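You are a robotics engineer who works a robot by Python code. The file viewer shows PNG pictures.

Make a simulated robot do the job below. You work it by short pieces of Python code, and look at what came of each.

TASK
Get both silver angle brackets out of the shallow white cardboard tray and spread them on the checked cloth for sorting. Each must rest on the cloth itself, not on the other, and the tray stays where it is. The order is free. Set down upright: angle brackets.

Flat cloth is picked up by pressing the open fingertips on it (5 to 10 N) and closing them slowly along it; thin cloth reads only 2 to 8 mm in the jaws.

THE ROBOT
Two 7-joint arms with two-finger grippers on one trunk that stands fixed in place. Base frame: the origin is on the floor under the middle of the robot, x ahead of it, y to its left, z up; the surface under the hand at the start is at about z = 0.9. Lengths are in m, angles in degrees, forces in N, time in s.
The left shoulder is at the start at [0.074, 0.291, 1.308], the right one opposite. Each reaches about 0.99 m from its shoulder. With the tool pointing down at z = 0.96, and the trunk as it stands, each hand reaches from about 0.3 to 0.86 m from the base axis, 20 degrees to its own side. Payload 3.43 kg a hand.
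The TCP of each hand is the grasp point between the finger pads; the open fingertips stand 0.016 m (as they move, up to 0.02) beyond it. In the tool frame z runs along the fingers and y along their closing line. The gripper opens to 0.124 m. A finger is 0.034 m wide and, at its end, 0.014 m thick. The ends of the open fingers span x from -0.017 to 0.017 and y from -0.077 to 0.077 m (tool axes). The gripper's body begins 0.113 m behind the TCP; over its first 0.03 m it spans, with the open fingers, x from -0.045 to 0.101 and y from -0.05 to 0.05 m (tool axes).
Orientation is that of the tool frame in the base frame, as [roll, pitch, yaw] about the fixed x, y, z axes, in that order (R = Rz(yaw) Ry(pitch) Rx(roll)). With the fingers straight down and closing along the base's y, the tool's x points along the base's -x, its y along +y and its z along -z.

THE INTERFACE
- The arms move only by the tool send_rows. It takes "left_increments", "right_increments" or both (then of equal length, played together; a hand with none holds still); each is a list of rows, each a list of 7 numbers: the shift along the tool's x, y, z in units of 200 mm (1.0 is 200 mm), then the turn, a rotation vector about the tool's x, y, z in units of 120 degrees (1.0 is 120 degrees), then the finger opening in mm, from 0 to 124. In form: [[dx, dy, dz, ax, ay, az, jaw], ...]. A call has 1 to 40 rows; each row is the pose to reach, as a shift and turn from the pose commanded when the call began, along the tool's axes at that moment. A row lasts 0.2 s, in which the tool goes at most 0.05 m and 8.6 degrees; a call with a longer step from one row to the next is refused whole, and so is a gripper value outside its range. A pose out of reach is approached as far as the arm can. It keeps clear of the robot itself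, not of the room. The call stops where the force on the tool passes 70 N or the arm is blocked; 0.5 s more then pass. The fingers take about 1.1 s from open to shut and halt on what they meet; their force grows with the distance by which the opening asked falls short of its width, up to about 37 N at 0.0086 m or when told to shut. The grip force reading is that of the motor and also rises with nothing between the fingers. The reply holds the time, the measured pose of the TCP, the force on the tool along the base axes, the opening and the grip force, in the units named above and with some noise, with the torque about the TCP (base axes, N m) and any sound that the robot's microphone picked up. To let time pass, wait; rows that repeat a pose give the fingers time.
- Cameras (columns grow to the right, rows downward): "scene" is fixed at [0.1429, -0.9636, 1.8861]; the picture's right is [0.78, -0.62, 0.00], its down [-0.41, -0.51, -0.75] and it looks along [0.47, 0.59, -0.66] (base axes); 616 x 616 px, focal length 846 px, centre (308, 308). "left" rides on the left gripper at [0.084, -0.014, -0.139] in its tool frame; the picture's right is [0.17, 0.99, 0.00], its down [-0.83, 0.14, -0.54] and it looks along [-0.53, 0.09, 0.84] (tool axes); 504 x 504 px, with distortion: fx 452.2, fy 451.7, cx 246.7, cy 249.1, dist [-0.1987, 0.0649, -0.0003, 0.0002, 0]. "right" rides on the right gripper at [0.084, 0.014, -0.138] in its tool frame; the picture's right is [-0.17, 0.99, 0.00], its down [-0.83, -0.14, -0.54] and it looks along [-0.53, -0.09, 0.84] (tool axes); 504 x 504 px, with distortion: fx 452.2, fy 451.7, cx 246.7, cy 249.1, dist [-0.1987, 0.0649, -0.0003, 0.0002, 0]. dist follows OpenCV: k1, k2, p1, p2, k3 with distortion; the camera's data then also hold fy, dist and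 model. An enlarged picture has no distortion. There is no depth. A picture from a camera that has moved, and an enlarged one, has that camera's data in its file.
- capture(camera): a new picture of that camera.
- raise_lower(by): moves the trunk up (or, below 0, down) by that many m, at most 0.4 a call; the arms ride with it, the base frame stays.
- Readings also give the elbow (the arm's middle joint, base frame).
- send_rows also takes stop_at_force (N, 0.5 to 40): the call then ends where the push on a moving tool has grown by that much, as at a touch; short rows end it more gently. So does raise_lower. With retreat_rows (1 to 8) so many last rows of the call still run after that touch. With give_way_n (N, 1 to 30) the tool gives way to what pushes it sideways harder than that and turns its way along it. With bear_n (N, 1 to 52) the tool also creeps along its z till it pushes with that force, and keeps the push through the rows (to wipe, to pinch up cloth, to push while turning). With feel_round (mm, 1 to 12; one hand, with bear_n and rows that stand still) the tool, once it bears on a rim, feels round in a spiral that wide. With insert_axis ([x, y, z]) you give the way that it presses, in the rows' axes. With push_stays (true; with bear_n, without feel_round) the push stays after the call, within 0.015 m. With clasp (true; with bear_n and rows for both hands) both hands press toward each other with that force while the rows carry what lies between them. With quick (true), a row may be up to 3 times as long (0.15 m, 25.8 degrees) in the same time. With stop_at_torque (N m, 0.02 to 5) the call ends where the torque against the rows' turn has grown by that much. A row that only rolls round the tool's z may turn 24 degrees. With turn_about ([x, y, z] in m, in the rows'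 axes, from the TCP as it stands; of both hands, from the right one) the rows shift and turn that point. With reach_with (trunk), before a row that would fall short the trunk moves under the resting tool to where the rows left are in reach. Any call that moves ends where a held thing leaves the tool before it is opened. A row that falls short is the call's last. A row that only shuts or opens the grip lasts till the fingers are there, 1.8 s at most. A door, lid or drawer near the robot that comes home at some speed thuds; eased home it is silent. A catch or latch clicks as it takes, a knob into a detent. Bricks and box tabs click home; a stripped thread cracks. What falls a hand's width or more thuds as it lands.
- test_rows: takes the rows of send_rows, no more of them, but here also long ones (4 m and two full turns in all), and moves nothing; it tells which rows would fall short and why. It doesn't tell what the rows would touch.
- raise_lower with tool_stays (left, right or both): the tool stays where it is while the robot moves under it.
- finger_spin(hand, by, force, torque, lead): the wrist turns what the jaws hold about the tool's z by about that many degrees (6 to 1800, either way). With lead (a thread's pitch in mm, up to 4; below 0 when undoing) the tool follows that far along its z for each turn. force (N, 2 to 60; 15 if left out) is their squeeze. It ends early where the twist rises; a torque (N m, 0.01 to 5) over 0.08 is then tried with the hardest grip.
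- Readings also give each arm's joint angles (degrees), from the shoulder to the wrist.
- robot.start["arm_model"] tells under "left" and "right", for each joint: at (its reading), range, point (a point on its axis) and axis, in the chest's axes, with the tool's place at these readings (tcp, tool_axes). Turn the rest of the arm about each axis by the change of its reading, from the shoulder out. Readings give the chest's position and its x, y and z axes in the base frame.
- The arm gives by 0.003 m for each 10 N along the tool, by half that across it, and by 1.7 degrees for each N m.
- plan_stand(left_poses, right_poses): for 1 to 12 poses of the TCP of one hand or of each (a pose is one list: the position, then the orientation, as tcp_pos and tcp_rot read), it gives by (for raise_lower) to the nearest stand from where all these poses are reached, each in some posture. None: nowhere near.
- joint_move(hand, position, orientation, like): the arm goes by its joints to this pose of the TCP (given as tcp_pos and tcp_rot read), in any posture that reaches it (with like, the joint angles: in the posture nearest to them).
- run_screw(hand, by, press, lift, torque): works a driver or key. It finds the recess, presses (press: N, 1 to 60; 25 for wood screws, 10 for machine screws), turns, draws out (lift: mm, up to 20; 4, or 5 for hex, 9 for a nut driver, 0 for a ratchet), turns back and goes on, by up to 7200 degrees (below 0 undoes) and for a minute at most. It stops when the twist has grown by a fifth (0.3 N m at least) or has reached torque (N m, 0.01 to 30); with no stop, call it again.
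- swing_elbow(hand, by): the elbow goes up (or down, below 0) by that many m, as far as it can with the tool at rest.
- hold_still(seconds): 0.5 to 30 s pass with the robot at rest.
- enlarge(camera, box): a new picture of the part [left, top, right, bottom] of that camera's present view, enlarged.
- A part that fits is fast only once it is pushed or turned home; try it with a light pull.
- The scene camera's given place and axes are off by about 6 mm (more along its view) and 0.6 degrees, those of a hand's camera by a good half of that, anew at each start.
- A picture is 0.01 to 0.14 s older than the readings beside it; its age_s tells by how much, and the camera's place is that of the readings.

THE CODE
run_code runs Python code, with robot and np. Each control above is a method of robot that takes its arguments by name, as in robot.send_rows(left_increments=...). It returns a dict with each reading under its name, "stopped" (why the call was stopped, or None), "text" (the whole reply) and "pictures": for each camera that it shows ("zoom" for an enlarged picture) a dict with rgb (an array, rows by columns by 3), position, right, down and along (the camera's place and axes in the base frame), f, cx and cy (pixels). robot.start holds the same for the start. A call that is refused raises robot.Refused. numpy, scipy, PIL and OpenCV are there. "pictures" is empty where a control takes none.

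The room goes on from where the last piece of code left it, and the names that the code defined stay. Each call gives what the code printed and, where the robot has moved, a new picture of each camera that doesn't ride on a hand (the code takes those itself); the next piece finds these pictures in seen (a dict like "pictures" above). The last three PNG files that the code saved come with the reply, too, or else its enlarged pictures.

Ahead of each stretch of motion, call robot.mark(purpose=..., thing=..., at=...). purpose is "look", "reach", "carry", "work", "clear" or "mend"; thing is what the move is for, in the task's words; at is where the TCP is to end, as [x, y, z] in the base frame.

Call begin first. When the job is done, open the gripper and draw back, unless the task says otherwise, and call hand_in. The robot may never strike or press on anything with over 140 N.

Request:
begin()

```text
The code runs in /workdir/runs/start0.
time_s: 0.0
left_tcp_pos: [0.4334, -0.0213, 1.2117]
left_tcp_rot: [180.0, 0.0, -179.9]
left_force: [0.8, -0.2, 0.2]
left_moment: [0.02, -0.02, -0.01]
left_opening: 0.1239
left_grasp_force: 0.2
left_joint angles: [157.4, 0.4, -98.1, 99.6, -74.4, 39.0, -168.3]
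left_elbow: [0.3674, 0.2623, 1.5571]
right_tcp_pos: [0.4495, -0.3708, 1.1782]
right_tcp_rot: [-180.0, 0.0, -180.0]
right_force: [-0.5, -0.1, 0.5]
right_moment: [0.04, 0.01, -0.02]
right_opening: 0.124
right_grasp_force: 0.0
right_joint angles: [0.9, 136.1, 37.1, 122.4, -67.2, 34.5, 154.6]
right_elbow: [0.2223, -0.5429, 1.5597]
trunk travel left (down, up): [-0.463, 0.128]
chest position: [0.0567, -0.0006, 1.3163]
chest axes: [[0.8954, 0.0, -0.4452], [0.0, 1.0, 0.0], [0.4452, 0.0, 0.8954]]
at 0 s; pictures: scene
```

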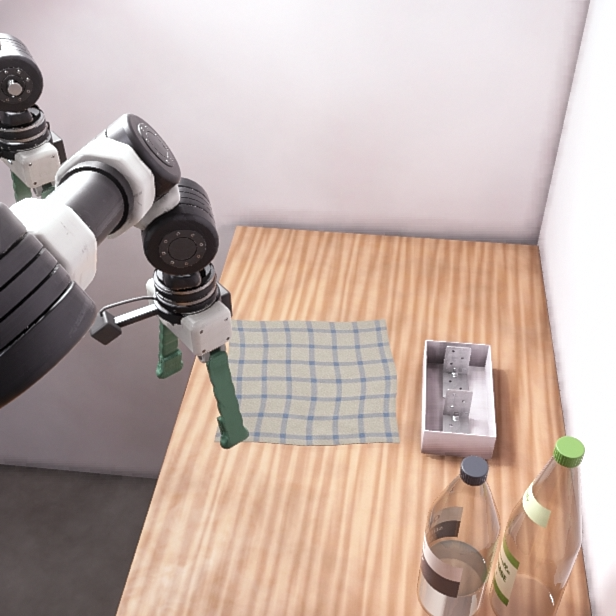

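```python
from PIL import Image
print(robot.start.keys())
s=robot.start['pictures']['scene']
print({k:v for k,v in s.items() if k!='rgb'})
z=robot.enlarge(camera='scene',box=[390,325,530,465])
print(z['text'])
z0=z['pictures']['zoom']
print({k:v for k,v in z0.items() if k!='rgb'})
l=robot.capture(camera='left')['pictures']['left']
r=robot.capture(camera='right')['pictures']['right']
print({k:v for k,v in r.items() if k!='rgb'})
Image.fromarray(z0['rgb']).save('z.png')
Image.fromarray(l['rgb']).save('l.png')
Image.fromarray(r['rgb']).save('r.png')
```

```text
dict_keys(['stopped', 'text', 'time_s', 'left_tcp_pos', 'left_tcp_rot', 'left_force', 'left_moment', 'left_opening', 'left_grasp_force', 'left_joint angles', 'left_elbow', 'right_tcp_pos', 'right_tcp_rot', 'right_force', 'right_moment', 'right_opening', 'right_grasp_force', 'right_joint angles', 'right_elbow', 'trunk travel left (down, up)', 'chest position', 'chest axes', 'pictures', 'arm_model'])
{'position': array([ 0.1429, -0.9636,  1.8861]), 'right': array([ 0.7816, -0.6237,  0.    ]), 'down': array([-0.4106, -0.5145, -0.7528]), 'along': array([ 0.4695,  0.5884, -0.6582]), 'f': 846.2, 'cx': 308.0, 'cy': 308.0, 'age_s': 0.023}
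4.40 times; it has an f, cx and cy of its own
{'position': array([ 0.1429, -0.9636,  1.8861]), 'right': array([ 0.7816, -0.6237,  0.    ]), 'down': array([-0.4106, -0.5145, -0.7528]), 'along': array([ 0.4695,  0.5884, -0.6582]), 'f': 3723.4, 'cx': -360.8, 'cy': -74.8, 'age_s': 0.023}
{'position': array([ 0.3682, -0.3583,  1.3158]), 'right': array([1.661e-01, 9.862e-01, 4.000e-04]), 'down': array([ 0.8305, -0.1401,  0.5393]), 'along': array([ 0.5318, -0.0892, -0.8421]), 'f': 452.2, 'cx': 246.7, 'cy': 249.1, 'fy': 451.7, 'dist': array([-0.1987,  0.0649, -0.0003,  0.0002,  0.    ]), 'model': 'radial', 'age_s': 0.035}
at 0 s; pictures: z.png, l.png, r.png
```

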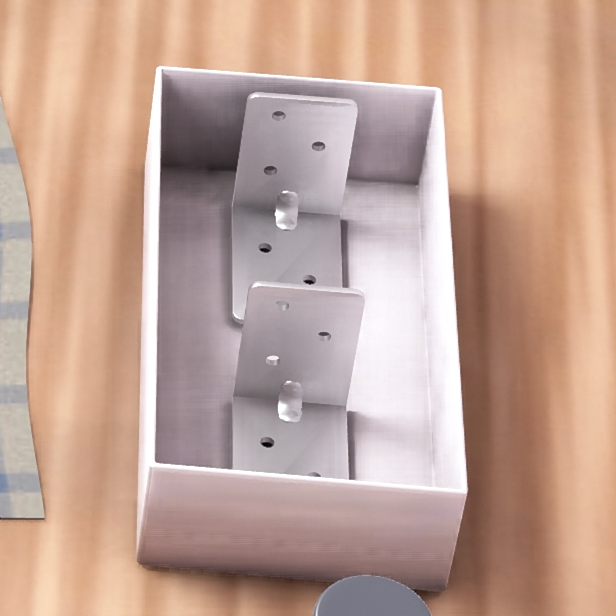

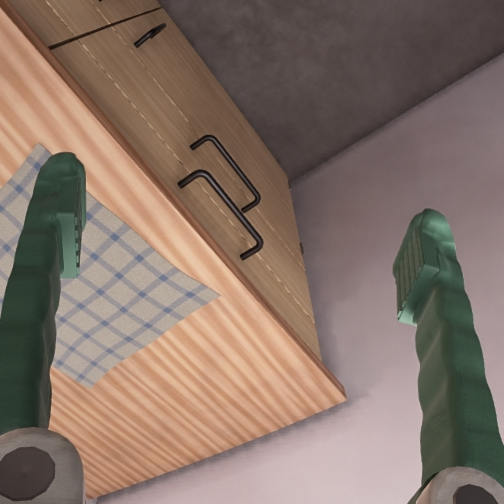

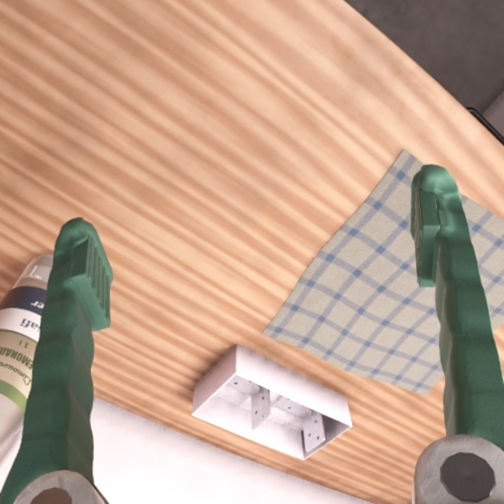

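```python
z1=robot.enlarge(camera='right',box=[185,315,365,495])['pictures']['zoom']
print({k:v for k,v in z1.items() if k!='rgb'}, z1['rgb'].shape)
Image.fromarray(z1['rgb']).resize((1008,1008),Image.LANCZOS).save('z1.png')
Image.fromarray(z0['rgb']).resize((1232,1232),Image.LANCZOS).save('z0.png')
z2=robot.enlarge(camera='scene',box=[200,290,420,510])['pictures']['zoom']
Image.fromarray(z2['rgb']).save('z2.png')
```

```text
{'position': array([ 0.3682, -0.3583,  1.3158]), 'right': array([1.661e-01, 9.862e-01, 4.000e-04]), 'down': array([ 0.8305, -0.1401,  0.5393]), 'along': array([ 0.5318, -0.0892, -0.8421]), 'f': 1143.4, 'cx': 174.0, 'cy': -167.8, 'age_s': 0.035} (504, 504, 3)
at 0 s; pictures: z1.png, z0.png, z2.png
```

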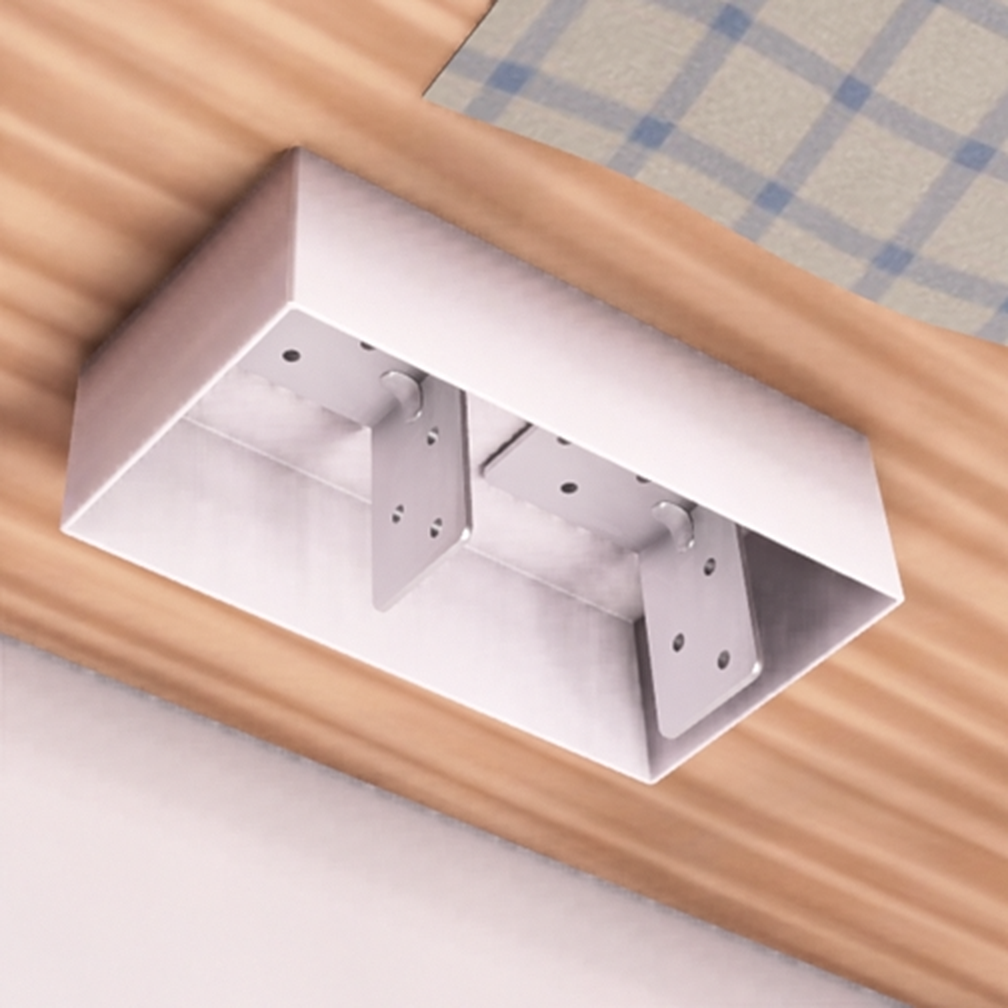

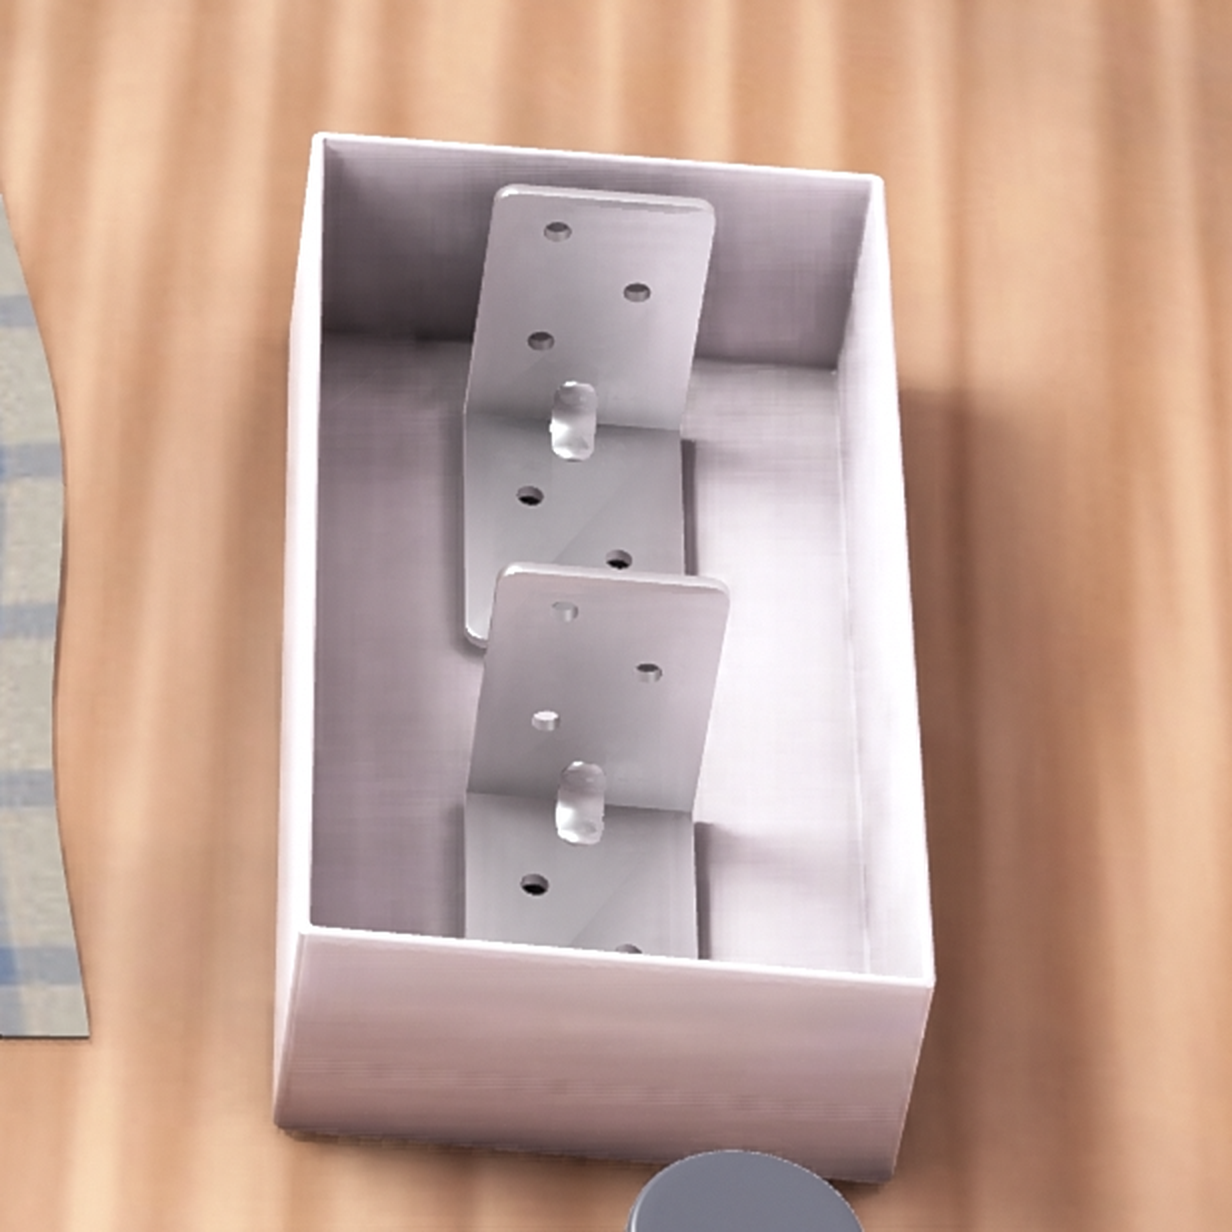

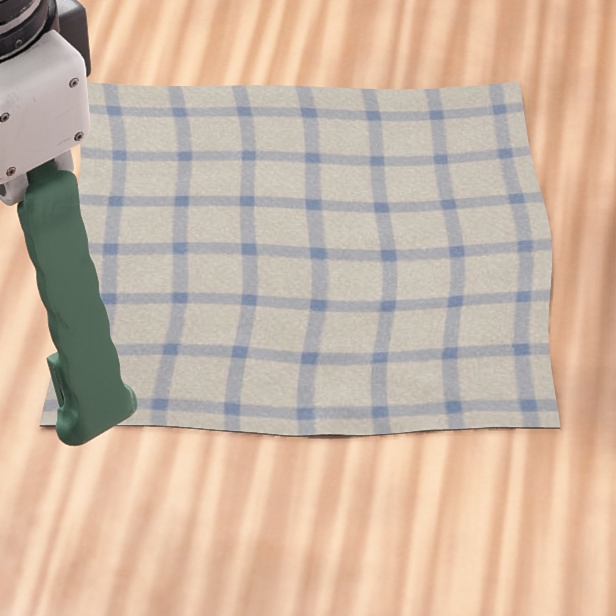

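```python
import cv2
from scipy.spatial.transform import Rotation as Rot, Slerp
np.set_printoptions(precision=4,suppress=True)
def ray(c,u,v):
    if 'dist' in c:
        K=np.array([[c['f'],0,c['cx']],[0,c['fy'],c['cy']],[0,0,1]])
        x,y=cv2.undistortPoints(np.array([[[u,v]]],float),K,np.array(c['dist']))[0,0]
    else:
        x=(u-c['cx'])/c['f'];y=(v-c['cy'])/c['f']
    d=c['along']+x*c['right']+y*c['down']
    return np.array(c['position']),d/np.linalg.norm(d)
def onz(c,u,v,z):
    p,d=ray(c,u,v);return p+d*(z-p[2])/d[2]
def tri(*rs):
    A=np.zeros((3,3));b=np.zeros(3)
    for p,d in rs:
        M=np.eye(3)-np.outer(d,d);A+=M;b+=M@p
    x=np.linalg.solve(A,b)
    return x,[np.linalg.norm(np.cross(x-p,d)) for p,d in rs]
def proj(c,P):
    d=np.array(P)-c['position'];x=d@c['right']/(d@c['along']);y=d@c['down']/(d@c['along'])
    if 'dist' in c:
        k1,k2=c['dist'][:2];r2=x*x+y*y;s=1+k1*r2+k2*r2*r2
        return np.array([c['cx']+c['f']*x*s,c['cy']+c['fy']*y*s])
    return np.array([c['cx']+c['f']*x,c['cy']+c['f']*y])
pairs={'rimNL':((303,930),(292,303)),'rimNR':((934,985),(62,528)),'rimFR':((882,177),(652,783)),'rimFL':((316,133),(903,599)),
'botNL':((276,1125),(298,147)),'botNR':((893,1180),(81,373)),
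'A_h1':((565,610),(436,528)),'A_h2':((649,672),(397,514)),'A_h3':((545,720),(433,436)),'A_b':((628,953),(291,355)),'A_b2':((534,884),(368,343)),
'B_h1':((557,231),(724,659)),'B_h2':((637,292),(678,642)),'B_h3':((540,341),(709,566)),'B_b':((618,559),(569,488)),'B_b2':((529,495),(644,476)),
'cloth':((89,1036),(423,96))}
P={}
for k,(a,b) in pairs.items():
    x,e=tri(ray(z0,a[0]/2,a[1]/2),ray(z1,b[0]/2,b[1]/2));P[k]=x
    print(k,x,np.round(e,4))
for n,uv in {'cNL':(40,425),'cNR':(559,428),'cFR':(520,83),'cFL':(85,83)}.items(): print(n,onz(z2,*uv,0.9))
for uv in [(237,226),(538,244),(117,615),(590,615)]: print(onz(s,*uv,0.9))
for uv in [(474,466),(569,447)]:
    for h in (1.15,1.2,1.25): print(uv,onz(s,*uv,h))
```

```text
rimNL [ 0.7761 -0.4397  0.9456] [0.0009 0.0009]
rimNR [ 0.8486 -0.5123  0.9451] [0.0011 0.0011]
rimFR [ 0.9881 -0.3752  0.9429] [0.0005 0.0005]
rimFL [ 0.9151 -0.3024  0.9433] [0.0004 0.0004]
botNL [ 0.7765 -0.4392  0.8945] [0.0011 0.0011]
botNR [ 0.849  -0.5125  0.8953] [0.0009 0.0009]
A_h1 [ 0.8599 -0.418   0.9482] [0.0009 0.0009]
A_h2 [ 0.8709 -0.4294  0.9346] [0.001 0.001]
A_h3 [ 0.8596 -0.4178  0.9204] [0.0009 0.0009]
A_b [ 0.8461 -0.4534  0.9005] [0.0014 0.0014]
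A_b2 [ 0.8449 -0.4323  0.9004] [0.0013 0.0013]
B_h1 [ 0.9279 -0.3507  0.9469] [0.0005 0.0005]
B_h2 [ 0.9389 -0.3622  0.9333] [0.0007 0.0007]
B_h3 [ 0.9278 -0.3509  0.9188] [0.0007 0.0007]
B_b [ 0.9143 -0.3865  0.8991] [0.0008 0.0008]
B_b2 [ 0.9133 -0.3651  0.8987] [0.001 0.001]
cloth [ 0.7651 -0.4054  0.8943] [0.0013 0.0013]
cNL [ 0.5464 -0.2326  0.9   ]
cNR [ 0.7622 -0.4075  0.9   ]
cFR [ 0.9329 -0.1907  0.9   ]
cFL [ 0.7213 -0.0218  0.9   ]
[0.8905 0.2    0.9   ]
[ 1.3122 -0.2128  0.9   ]
[ 0.2955 -0.3892  0.9   ]
[ 0.7581 -0.7583  0.9   ]
(474, 466) [ 0.6462 -0.6226  1.15  ]
(474, 466) [ 0.612  -0.6458  1.2   ]
(474, 466) [ 0.5778 -0.669   1.25  ]
(569, 447) [ 0.7484 -0.6703  1.15  ]
(569, 447) [ 0.7073 -0.6902  1.2   ]
(569, 447) [ 0.6661 -0.7102  1.25  ]
at 0 s; pictures: none, as the robot has not moved
```

```python
print(robot.start['arm_model']['right'])
ang=np.radians(44.6);U=np.array([np.cos(ang),np.sin(ang),0]);V=np.array([np.sin(ang),-np.cos(ang),0]);Z=np.array([0,0,1.])
def onplane(c,u,v,p0,n):
    p,d=ray(c,u,v);return p+d*((p0-p)@n)/(d@n)
O=P['rimNL']
def uvz(p): return np.array([(p-O)@U,(p-O)@V,p[2]])
for nm,p0,pts in [('A',P['A_h1'],[(497,590),(730,600),(615,576),(467,793),(694,811)]),('B',P['B_h1'],[(494,205),(715,220),(605,202),(465,414),(681,430)])]:
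    for q in pts: print(nm,q,uvz(onplane(z0,q[0]/2,q[1]/2,p0,U)))
for k in ['rimNR','rimFR','rimFL']: print(k,uvz(P[k]))
R0=Rot.from_euler('xyz',[180,0,180],degrees=True)
def ori(yaw,tilt):  # tilt>0: fingers point away (toward -tool x)
    return Rot.from_euler('z',yaw,degrees=True)*Rot.from_euler('y',-tilt,degrees=True)*R0
def eul(R): return list(R.as_euler('xyz',degrees=True))
for yaw in (44.6,-45.4):
  for tilt in (0,10,20,30,40):
    R=ori(yaw,tilt)
    out=[]
    for p in ([0.866,-0.423,0.94],[0.934,-0.356,0.94]):
        try:
            o=robot.plan_stand(right_poses=[p+eul(R),[p[0],p[1],p[2]+0.08]+eul(R)]);out.append(o['text'])
        except robot.Refused as e: out.append(str(e))
    print(yaw,tilt,R.apply([0,0,1]),out)
```

```text
{'at': [0.91, 136.08, 37.07, 122.36, -67.16, 34.51, 154.6], 'range': [[-66.0, 170.0], [-23.0, 147.0], [-147.0, 147.0], [2.0, 144.0], [-84.0, 84.0], [-115.0, 115.0], [-172.0, 172.0]], 'point': [[0.02, -0.2161, 0.0], [0.02, -0.291, 0.0], [0.0187, -0.3711, 0.0831], [0.041, -0.544, 0.291], [0.2397, -0.3524, 0.312], [0.3059, -0.3719, 0.2711], [0.3304, -0.3719, 0.2218]], 'axis': [[0.0, -1.0, 0.0], [-0.9999, 0.0, -0.0159], [-0.0115, -0.6937, 0.7202], [-0.6116, 0.5747, 0.5438], [0.4138, -0.3535, 0.8389], [0.384, 0.9033, 0.1913], [0.4458, 0.0, -0.8952]], 'slides': [False, False, False, False, False, False, False], 'tcp': [0.4151, -0.3719, 0.0518], 'tool_axes': [[-0.8952, 0.0001, -0.4458], [0.0001, 1.0, 0.0001], [0.4458, 0.0, -0.8952]]}
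A (497, 590) [0.0749 0.0314 0.953 ]
A (730, 600) [0.0749 0.0705 0.9554]
A (615, 576) [0.0749 0.0507 0.9589]
A (467, 793) [0.0749 0.0317 0.9012]
A (694, 811) [0.0749 0.0711 0.9017]
B (494, 205) [0.1705 0.0313 0.9528]
B (715, 220) [0.1705 0.0707 0.9536]
B (605, 202) [0.1705 0.0508 0.9558]
B (465, 414) [0.1705 0.0316 0.8992]
B (681, 430) [0.1705 0.0712 0.8998]
rimNR [0.0007 0.1026 0.9451]
rimFR [0.1962 0.1029 0.9429]
rimFL [ 0.1954 -0.0002  0.9433]
44.6 0 [-0.  0. -1.] ['by: None', 'by: None']
44.6 10 [ 0.1236  0.1219 -0.9848] ['by: None', 'by: None']
44.6 20 [ 0.2435  0.2402 -0.9397] ['by: None', 'by: None']
44.6 30 [ 0.356   0.3511 -0.866 ] ['by: None', 'by: None']
44.6 40 [ 0.4577  0.4513 -0.766 ] ['by: -0.3', 'by: None']
-45.4 0 [ 0.  0. -1.] ['by: None', 'by: None']
-45.4 10 [ 0.1219 -0.1236 -0.9848] ['by: None', 'by: None']
-45.4 20 [ 0.2402 -0.2435 -0.9397] ['by: None', 'by: None']
-45.4 30 [ 0.3511 -0.356  -0.866 ] ['by: -0.2', 'by: None']
-45.4 40 [ 0.4513 -0.4577 -0.766 ] ['by: -0.3', 'by: None']
at 0 s; pictures: scene
```

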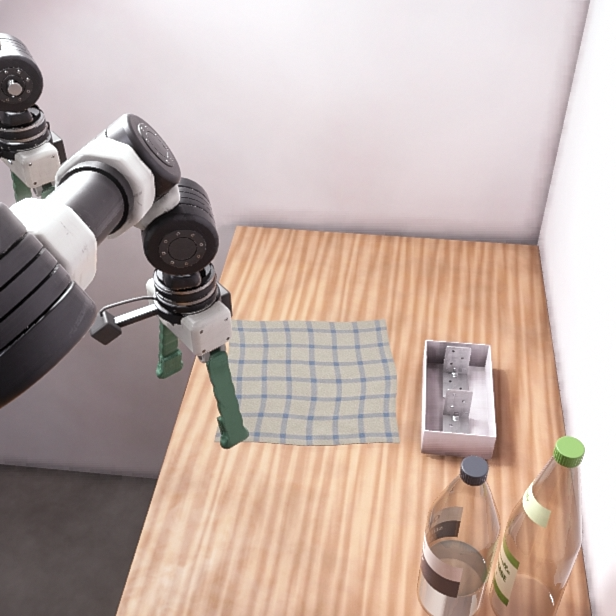

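```python
def W(u,v,z): 
    p=O+u*U+v*V; p=p.copy(); p[2]=z; return p
A=W(0.076,0.051,0.943);B=W(0.172,0.051,0.943)
print(A,B)
def ps(poses,hand='right'):
    try: return robot.plan_stand(**{hand+'_poses':[list(map(float,p))+eul(R) for p,R in poses]})['text']
    except robot.Refused as e: return str(e)
for yaw in (44.6,-45.4,0):
  for tilt in (20,30,35,40,45,50,55,60,70):
    R=ori(yaw,tilt)
    print(yaw,tilt,ps([(A,R)]),ps([(B,R)]))
cur_p=np.array(robot.start['right_tcp_pos']);cur_R=Rot.from_euler('xyz',robot.start['right_tcp_rot'],degrees=True)
def row(p,R,jaw,p0,R0_):
    return list(R0_.inv().apply(np.array(p)-p0)/0.2)+list((R0_.inv()*R).as_rotvec(degrees=True)/120)+[jaw]
for p in (A,B):
  for yaw,t in ((44.6,0),(-45.4,0),(44.6,45),(-45.4,45)):
    print(yaw,t,robot.test_rows(right_increments=[row(p,ori(yaw,t),60,cur_p,cur_R)])['text'])
```

```text
[ 0.8661 -0.4227  0.943 ] [ 0.9344 -0.3553  0.943 ]
44.6 20 by: None by: None
44.6 30 by: -0.3 by: None
44.6 35 by: -0.3 by: None
44.6 40 by: -0.3 by: None
44.6 45 by: -0.3 by: -0.4
44.6 50 by: -0.3 by: -0.4
44.6 55 by: -0.3 by: -0.4
44.6 60 by: -0.4 by: -0.4
44.6 70 by: -0.4 by: -0.4
-45.4 20 by: -0.3 by: None
-45.4 30 by: -0.3 by: None
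-45.4 35 by: -0.3 by: None
-45.4 40 by: -0.3 by: -0.3
-45.4 45 by: -0.3 by: -0.3
-45.4 50 by: -0.3 by: -0.4
-45.4 55 by: -0.3 by: -0.4
-45.4 60 by: -0.3 by: -0.4
-45.4 70 by: -0.3 by: -0.4
0 20 by: -0.3 by: None
0 30 by: -0.3 by: -0.3
0 35 by: -0.3 by: -0.3
0 40 by: -0.3 by: -0.3
0 45 by: -0.2 by: -0.3
0 50 by: -0.2 by: -0.3
0 55 by: -0.2 by: -0.4
0 60 by: -0.1 by: -0.3
0 70 by: -0.1 by: -0.3
44.6 0 right hand would fall short: row 1 (row 1: joint 2, 5 at its end (1 is at the shoulder); short by 0.225 m and 21.0 degrees; no clear posture reaches the last pose from here; with reach_with the robot looks for a place from which the rows are in reach)
-45.4 0 right hand would fall short: row 1 (row 1: joint 2, 5 at its end (1 is at the shoulder); short by 0.225 m and 21.0 degrees; no clear posture reaches the last pose from here; with reach_with the robot looks for a place from which the rows are in reach)
44.6 45 right hand would fall short: row 1 (row 1: joint 1, 2 at its end (1 is at the shoulder); short by 0.018 m and 2.0 degrees; another posture of the arm reaches the last pose; with reach_with the robot looks for a place from which the rows are in reach)
-45.4 45 right hand would fall short: row 1 (row 1: joint 1, 2 at its end (1 is at the shoulder); short by 0.115 m and 15.0 degrees; another posture of the arm reaches the last pose; with reach_with the robot looks for a place from which the rows are in reach)
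44.6 0 right hand would fall short: row 1 (row 1: joint 2, 5 at its end (1 is at the shoulder); short by 0.314 m and 26.0 degrees; no clear posture reaches the last pose from here; with reach_with the robot looks for a place from which the rows are in reach)
-45.4 0 right hand would fall short: row 1 (row 1: joint 2, 5 at its end (1 is at the shoulder); short by 0.314 m and 27.0 degrees; no clear posture reaches the last pose from here; with reach_with the robot looks for a place from which the rows are in reach)
44.6 45 right hand would fall short: row 1 (row 1: joint 2 at its end (1 is at the shoulder); short by 0.099 m and 12.0 degrees; the last pose is in reach with the trunk moved by -0.15 m; with reach_with the robot looks for a place from which the rows are in reach)
-45.4 45 right hand would fall short: row 1 (row 1: joint 2, 5 at its end (1 is at the shoulder); short by 0.234 m and 27.0 degrees; the last pose is in reach with the trunk moved by -0.1 m; with reach_with the robot looks for a place from which the rows are in reach)
at 0 s; pictures: scene
```

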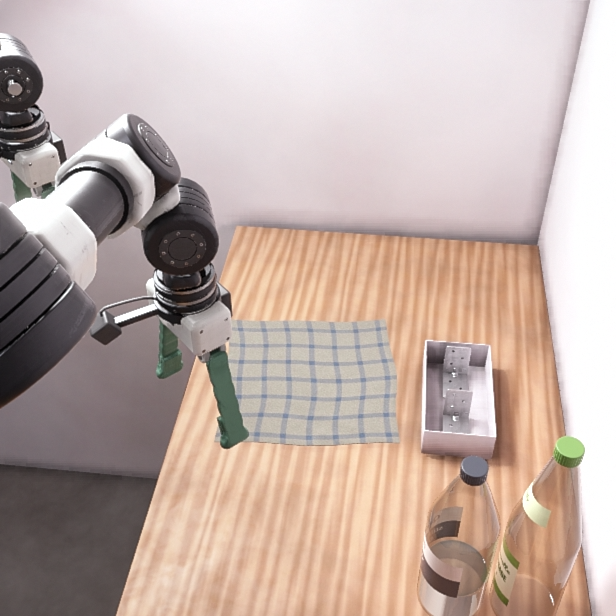

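```python
from scipy.optimize import least_squares
AM=robot.start['arm_model']
def fk(q,chp,chR,hand='right',allpts=False):
    m=AM[hand];Rm=np.eye(3);t=np.zeros(3);pts=[]
    for i in range(7):
        p=np.array(m['point'][i]);a=np.array(m['axis'][i]);a=a/np.linalg.norm(a)
        pts.append(chp+chR@(Rm@p+t))
        Ri=Rot.from_rotvec(a*np.radians(q[i]-m['at'][i])).as_matrix()
        t=t+Rm@(p-Ri@p);Rm=Rm@Ri
    tp=chp+chR@(Rm@np.array(m['tcp'])+t);TR=chR@Rm@np.array(m['tool_axes']).T
    return (tp,TR,np.array(pts)) if allpts else (tp,TR)
chp0=np.array(robot.start['chest position']);chR0=np.array(robot.start['chest axes']).T
q0=np.array(robot.start['right_joint angles'])
print(fk(q0,chp0,chR0,allpts=True))
rg=np.array(AM['right']['range'])
def ik(p,R,qi,chp,chR,w=1e-4,marg=2):
    def f(q):
        tp,TR=fk(q,chp,chR)
        return np.r_[tp-p,0.3*Rot.from_matrix(TR@R.as_matrix().T).as_rotvec(),w*np.radians(q-qi)]
    o=least_squares(f,np.clip(qi,rg[:,0]+marg+.1,rg[:,1]-marg-.1),bounds=(rg[:,0]+marg,rg[:,1]-marg),max_nfev=100)
    return o.x,np.linalg.norm(o.fun[:6])
rng=np.random.default_rng(0)
for nm,p in (('A',A),('B',B)):
  for yaw,t in ((44.6,30),(44.6,45),(-45.4,30),(-45.4,45)):
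    res=[ik(p,ori(yaw,t),qi,chp0,chR0) for qi in [q0]+[rng.uniform(rg[:,0],rg[:,1]) for _ in range(3)]]
    print(nm,yaw,t)
    for q,e in res: print('   ',np.round(q),round(e,4))
```

```text
(array([ 0.4512, -0.3725,  1.1778]), array([[-1.    , -0.0005,  0.0003],
       [-0.0005,  1.    , -0.001 ],
       [-0.0003, -0.0009, -1.    ]]), array([[ 0.0746, -0.2167,  1.3074],
       [ 0.0746, -0.2916,  1.3074],
       [ 0.1105, -0.3717,  1.3824],
       [ 0.223 , -0.5445,  1.5587],
       [ 0.4101, -0.3527,  1.4889],
       [ 0.4511, -0.3723,  1.4228],
       [ 0.4511, -0.3723,  1.3678]]))
A 44.6 30
    [-64. 145.  63.  43. -34.  30.  74.] 0.0459
    [ 108.   19. -145.   10.   -7.   60.  102.] 0.0083
    [110.  20.  31. 142.  -0. 113. -71.] 0.8574
    [100.  14.  34.  10.   0. -70. -71.] 0.0078
A 44.6 45
    [-64. 145.  43.  42.   2.  38.  99.] 0.0218
    [-64. 145.  43.  42.   2.  38.  99.] 0.0218
    [ 105.   24. -119.   12.  -17.   54.   80.] 0.0
    [ -64.  145.  -37.    4.   82.    8. -170.] 0.1814
A -45.4 30
    [-64. 145.  75.  63. -56. -21. 158.] 0.0838
    [ 124.   12. -145.   50.  -48.    4. -170.] 0.0534
    [ 124.   12. -145.   50.  -48.    4. -170.] 0.0534
    [ 124.   12. -145.   50.  -48.    4. -170.] 0.0534
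A -45.4 45
    [-64. 145.  70.  69. -51. -35. 161.] 0.0785
    [ 90. -12.  31.  33.  56. -22. -28.] 0.0
    [ 81.  16. -39.  51.   4. -74.  62.] 0.0
    [ 90.  20. -51.  46. -31. -69. 101.] 0.0
B 44.6 30
    [-64. 145.  67.  51. -30.  20.  79.] 0.1028
    [ 109.   13. -145.   10.   -8.   52.  106.] 0.0486
    [118.   7. 145.  29.  49.  12. 170.] 0.0811
    [ 107.   24. -145.    4.   70.   79. -170.] 0.2427
B 44.6 45
    [-64. 145.  56.  50. -10.  26.  90.] 0.0768
    [ 98.  10.  50.  10.   0. -59. -78.] 0.0334
    [114.  10. 145.  28.  53.  -3. 170.] 0.0686
    [ 98.  10.  50.  10.   0. -59. -78.] 0.0334
B -45.4 30
    [-64. 145.  76.  66. -50. -21. 158.] 0.1501
    [100.   1. -25.  10.   0. -60.  56.] 0.038
    [ 115.   16. -145.    4.   82.  113.  -68.] 0.3399
    [ 109.   -3.  145.   10.   12.   49. -110.] 0.0395
B -45.4 45
    [-64. 145.  72.  70. -44. -34. 157.] 0.1452
    [ 98.  -1. -45.  10.   0. -55.  70.] 0.0186
    [ -64.  145.   54.  103.   82. -113.   51.] 0.2932
    [ 98.  -1. -45.  10.   0. -55.  70.] 0.0186
at 0 s; pictures: none, as the robot has not moved
```

```python
import re
for nm,p in (('A',A),('B',B)):
  for yaw in (44.6,-45.4):
    for t in (0,10,15,20,25,30,35,40,50):
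      tx=robot.test_rows(right_increments=[row(p,ori(yaw,t),60,cur_p,cur_R)])['text']
      print(nm,yaw,t,tx.split(';')[2] if ';' in tx else tx)
```

```text
A 44.6 0  no clear posture reaches the last pose from here
A 44.6 10  the last pose is in reach with the trunk moved by -0.25 m
A 44.6 15  the last pose is in reach with the trunk moved by -0.15 m
A 44.6 20  the last pose is in reach with the trunk moved by -0.1 m
A 44.6 25  the last pose is in reach with the trunk moved by -0.05 m
A 44.6 30  the last pose is in reach with the trunk moved by -0.05 m
A 44.6 35  the last pose is in reach with the trunk moved by -0.05 m
A 44.6 40  the last pose is in reach with the trunk moved by -0.05 m
A 44.6 50  another posture of the arm reaches the last pose
A -45.4 0  no clear posture reaches the last pose from here
A -45.4 10  the last pose is in reach with the trunk moved by -0.2 m
A -45.4 15  the last pose is in reach with the trunk moved by -0.1 m
A -45.4 20  the last pose is in reach with the trunk moved by -0.05 m
A -45.4 25  another posture of the arm reaches the last pose
A -45.4 30  another posture of the arm reaches the last pose
A -45.4 35  another posture of the arm reaches the last pose
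A -45.4 40  another posture of the arm reaches the last pose
A -45.4 50  another posture of the arm reaches the last pose
B 44.6 0  no clear posture reaches the last pose from here
B 44.6 10  no clear posture reaches the last pose from here
B 44.6 15  no clear posture reaches the last pose from here
B 44.6 20  no clear posture reaches the last pose from here
B 44.6 25  no clear posture reaches the last pose from here
B 44.6 30  the last pose is in reach with the trunk moved by -0.3 m
B 44.6 35  the last pose is in reach with the trunk moved by -0.25 m
B 44.6 40  the last pose is in reach with the trunk moved by -0.2 m
B 44.6 50  the last pose is in reach with the trunk moved by -0.15 m
B -45.4 0  no clear posture reaches the last pose from here
B -45.4 10  no clear posture reaches the last pose from here
B -45.4 15  no clear posture reaches the last pose from here
B -45.4 20  no clear posture reaches the last pose from here
B -45.4 25  the last pose is in reach with the trunk moved by -0.3 m
B -45.4 30  the last pose is in reach with the trunk moved by -0.2 m
B -45.4 35  the last pose is in reach with the trunk moved by -0.15 m
B -45.4 40  the last pose is in reach with the trunk moved by -0.1 m
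B -45.4 50  the last pose is in reach with the trunk moved by -0.05 m
at 0 s; pictures: scene
```

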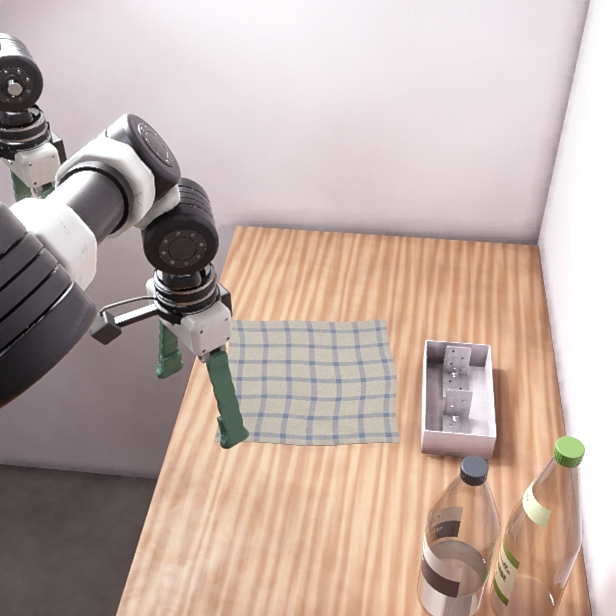

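```python
g0=robot.enlarge(camera='scene',box=[80,260,280,460])['pictures']['zoom']
Image.fromarray(g0['rgb']).resize((1232,1232),Image.LANCZOS).save('g0.png')
g1=robot.enlarge(camera='right',box=[10,200,170,360])['pictures']['zoom']
g2=robot.enlarge(camera='right',box=[344,150,504,310])['pictures']['zoom']
Image.fromarray(np.hstack([g1['rgb'],g2['rgb']])).save('g1.png')
b0=robot.enlarge(camera='scene',box=[400,416,600,616])['pictures']['zoom']
b1=robot.enlarge(camera='right',box=[0,240,264,504])['pictures']['zoom']
im=np.zeros((616,1120,3),np.uint8);im[:,:616]=b0['rgb'];im[:504,616:]=b1['rgb']
Image.fromarray(im).save('b.png')
```

```text
at 0 s; pictures: g0.png, g1.png, b.png
```

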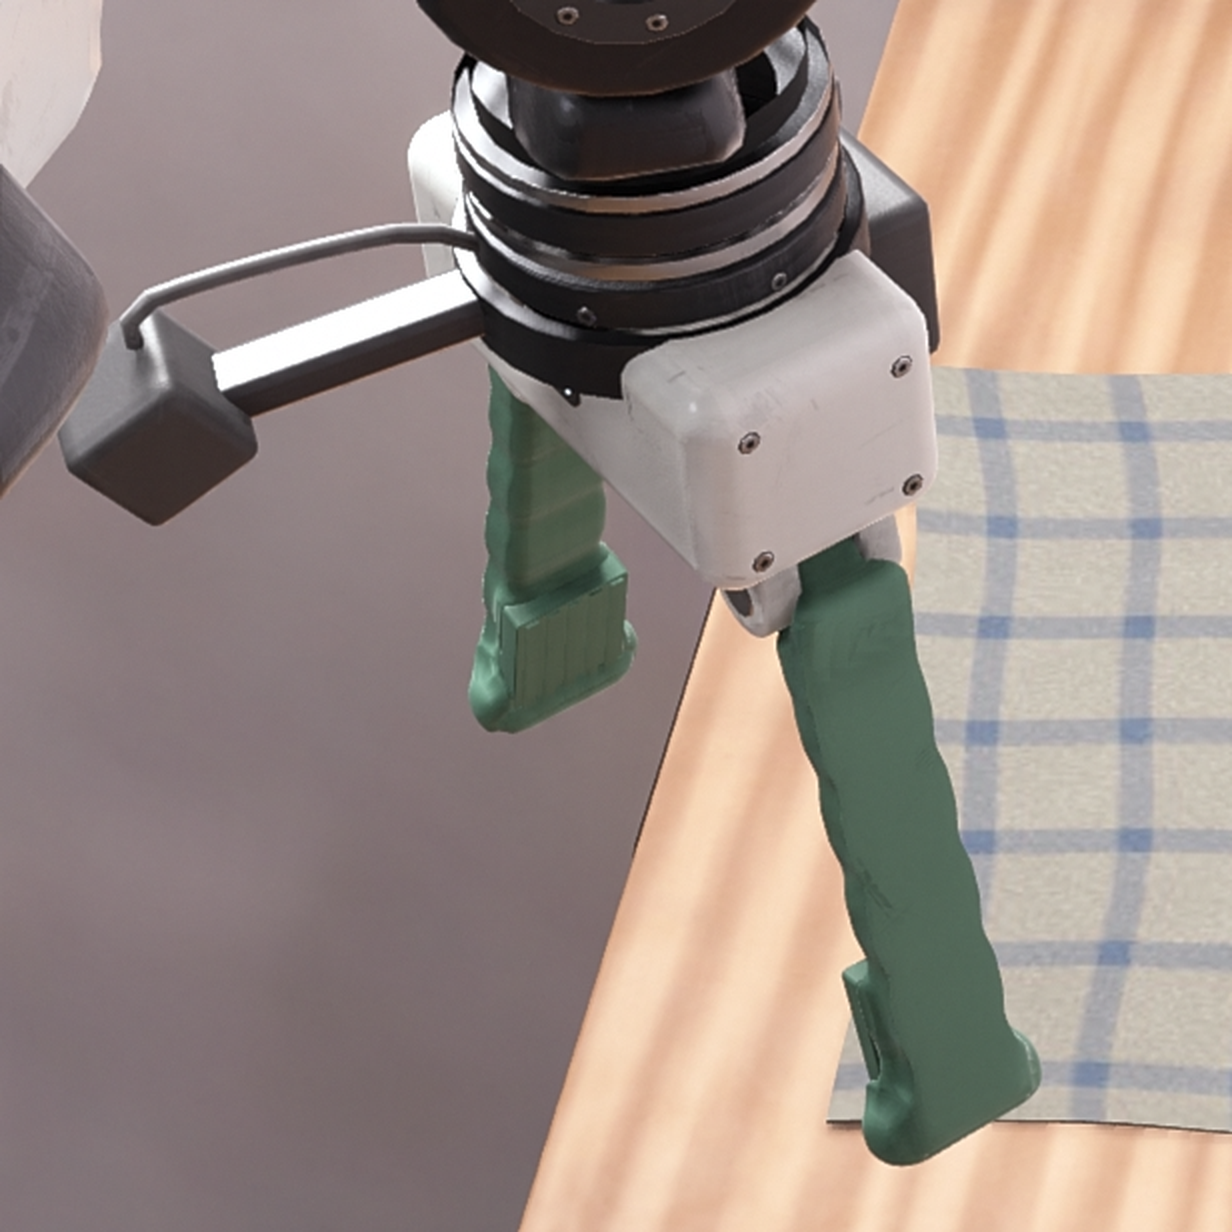

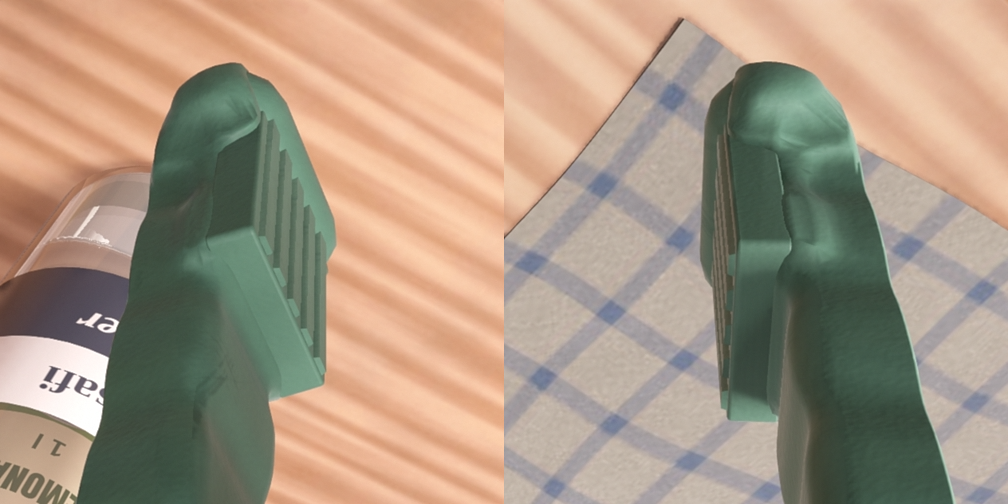

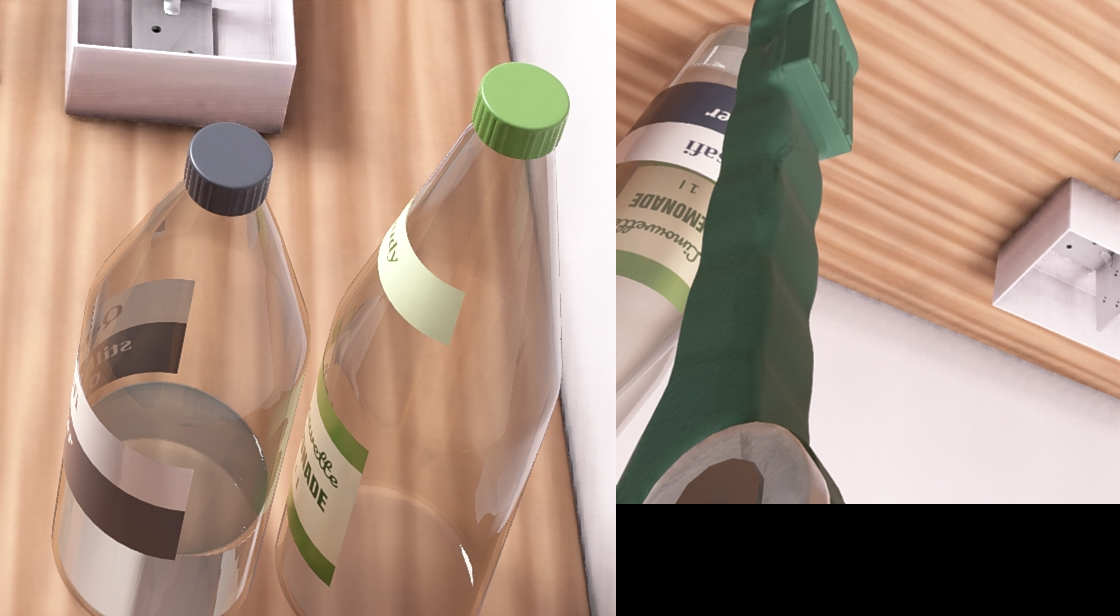

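```python
def tool(p): return cur_R.inv().apply(p-cur_p)
xa=cur_R.apply([1,0,0])
for xx in (0.010,0.012,0.014):
    print(xx)
    for c,q in [(g1,(256,232)),(g1,(262,118)),(g1,(143,232)),(g1,(160,125)),(g1,(110,380)),(g2,(234,240)),(g2,(224,137)),(g2,(378,240))]:
        print('  ',q,tool(onplane(c,*q,cur_p+xx*xa,xa)))
print('pivot',tool(onplane(r,466,478,cur_p+0.02*xa,xa)),tool(onplane(r,50,508,cur_p+0.02*xa,xa)))
for q,cap in (((150,550),(231,150)),((380,572),(523,92))):
    b=onz(b0,*q,0.897);p,d=ray(b0,*cap)
    t=np.linalg.lstsq(d[:2,None],(b-p)[:2],rcond=None)[0][0]
    print(b,p+t*d,uvz(b))
for n,uv in {'cNL':(40,425),'cNR':(559,428),'cFR':(520,83),'cFL':(85,83)}.items(): print(n,uvz(onz(z2,*uv,0.895)))
```

```text
0.01
   (256, 232) [ 0.01   -0.0499 -0.0265]
   (262, 118) [ 0.01   -0.0573 -0.0009]
   (143, 232) [ 0.01   -0.0639 -0.0233]
   (160, 125) [ 0.01   -0.0715  0.0013]
   (110, 380) [ 0.01   -0.0572 -0.0481]
   (234, 240) [ 0.01    0.0531 -0.0251]
   (224, 137) [ 0.01    0.0594 -0.0027]
   (378, 240) [ 0.01    0.0657 -0.0288]
0.012
   (256, 232) [ 0.012  -0.0482 -0.0296]
   (262, 118) [ 0.012  -0.0554 -0.0047]
   (143, 232) [ 0.012  -0.0617 -0.0265]
   (160, 125) [ 0.012  -0.0691 -0.0026]
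   (110, 380) [ 0.012  -0.0552 -0.0506]
   (234, 240) [ 0.012   0.052  -0.0283]
   (224, 137) [ 0.012   0.0581 -0.0065]
   (378, 240) [ 0.012   0.0642 -0.0319]
0.014
   (256, 232) [ 0.014  -0.0464 -0.0327]
   (262, 118) [ 0.014  -0.0534 -0.0086]
   (143, 232) [ 0.014  -0.0596 -0.0297]
   (160, 125) [ 0.014  -0.0668 -0.0065]
   (110, 380) [ 0.014  -0.0533 -0.0531]
   (234, 240) [ 0.014   0.0508 -0.0314]
   (224, 137) [ 0.014   0.0568 -0.0103]
   (378, 240) [ 0.014   0.0627 -0.0349]
pivot [ 0.02    0.0329 -0.1072] [ 0.02   -0.0285 -0.1065]
[ 0.6416 -0.6273  0.897 ] [ 0.6413 -0.6269  1.1603] [-0.2275  0.0391  0.897 ]
[ 0.7087 -0.6935  0.897 ] [ 0.7073 -0.6907  1.2022] [-0.2262  0.1333  0.897 ]
cNL [-0.0141 -0.31    0.895 ]
cNR [ 0.0169 -0.0326  0.895 ]
cFR [ 0.2921 -0.0672  0.895 ]
cFL [ 0.2598 -0.3375  0.895 ]
at 0 s; pictures: none, as the robot has not moved
```

```python
import time
def need(p,R):
    tx=robot.test_rows(right_increments=[row(p,R,60,cur_p,cur_R)])['text']
    m=re.search(r'moved by (-?[\d.]+) m',tx)
    if m: return float(m.group(1))
    if 'no clear posture' in tx or 'lean' in tx: return None
    return 0.0
t0=time.time()
for z in (1.15,0.9,0.65):
    out=[]
    xs={1.15:np.arange(0.80,0.92,0.01),0.9:np.arange(0.76,0.96,0.015),0.65:np.arange(0.66,0.92,0.02)}[z]
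    for x in xs:
        R=ori(0,50);w=np.array([x,-0.29,z])
        out.append((round(x,3),need(w+0.245*R.apply([0,0,1]),R)))
    print(z,[(float(a),b) for a,b in out],time.time()-t0)
```

```text
1.15 [(0.8, 0.0), (0.81, -0.05), (0.82, -0.1), (0.83, -0.1), (0.84, -0.15), (0.85, -0.2), (0.86, -0.25), (0.87, -0.35), (0.88, None), (0.89, None), (0.9, None), (0.91, None)] 6.049314737319946
0.9 [(0.76, -0.2), (0.775, -0.25), (0.79, -0.25), (0.805, -0.3), (0.82, -0.2), (0.835, -0.35), (0.85, -0.4), (0.865, -0.3), (0.88, -0.35), (0.895, -0.35), (0.91, -0.4), (0.925, None), (0.94, None), (0.955, None)] 13.620776176452637
0.65 [(0.66, -0.25), (0.68, -0.3), (0.7, -0.3), (0.72, -0.3), (0.74, -0.35), (0.76, -0.35), (0.78, -0.4), (0.8, -0.4), (0.82, -0.45), (0.84, -0.4), (0.86, -0.4), (0.88, -0.45), (0.9, None)] 20.795339107513428
at 0 s; pictures: scene
```

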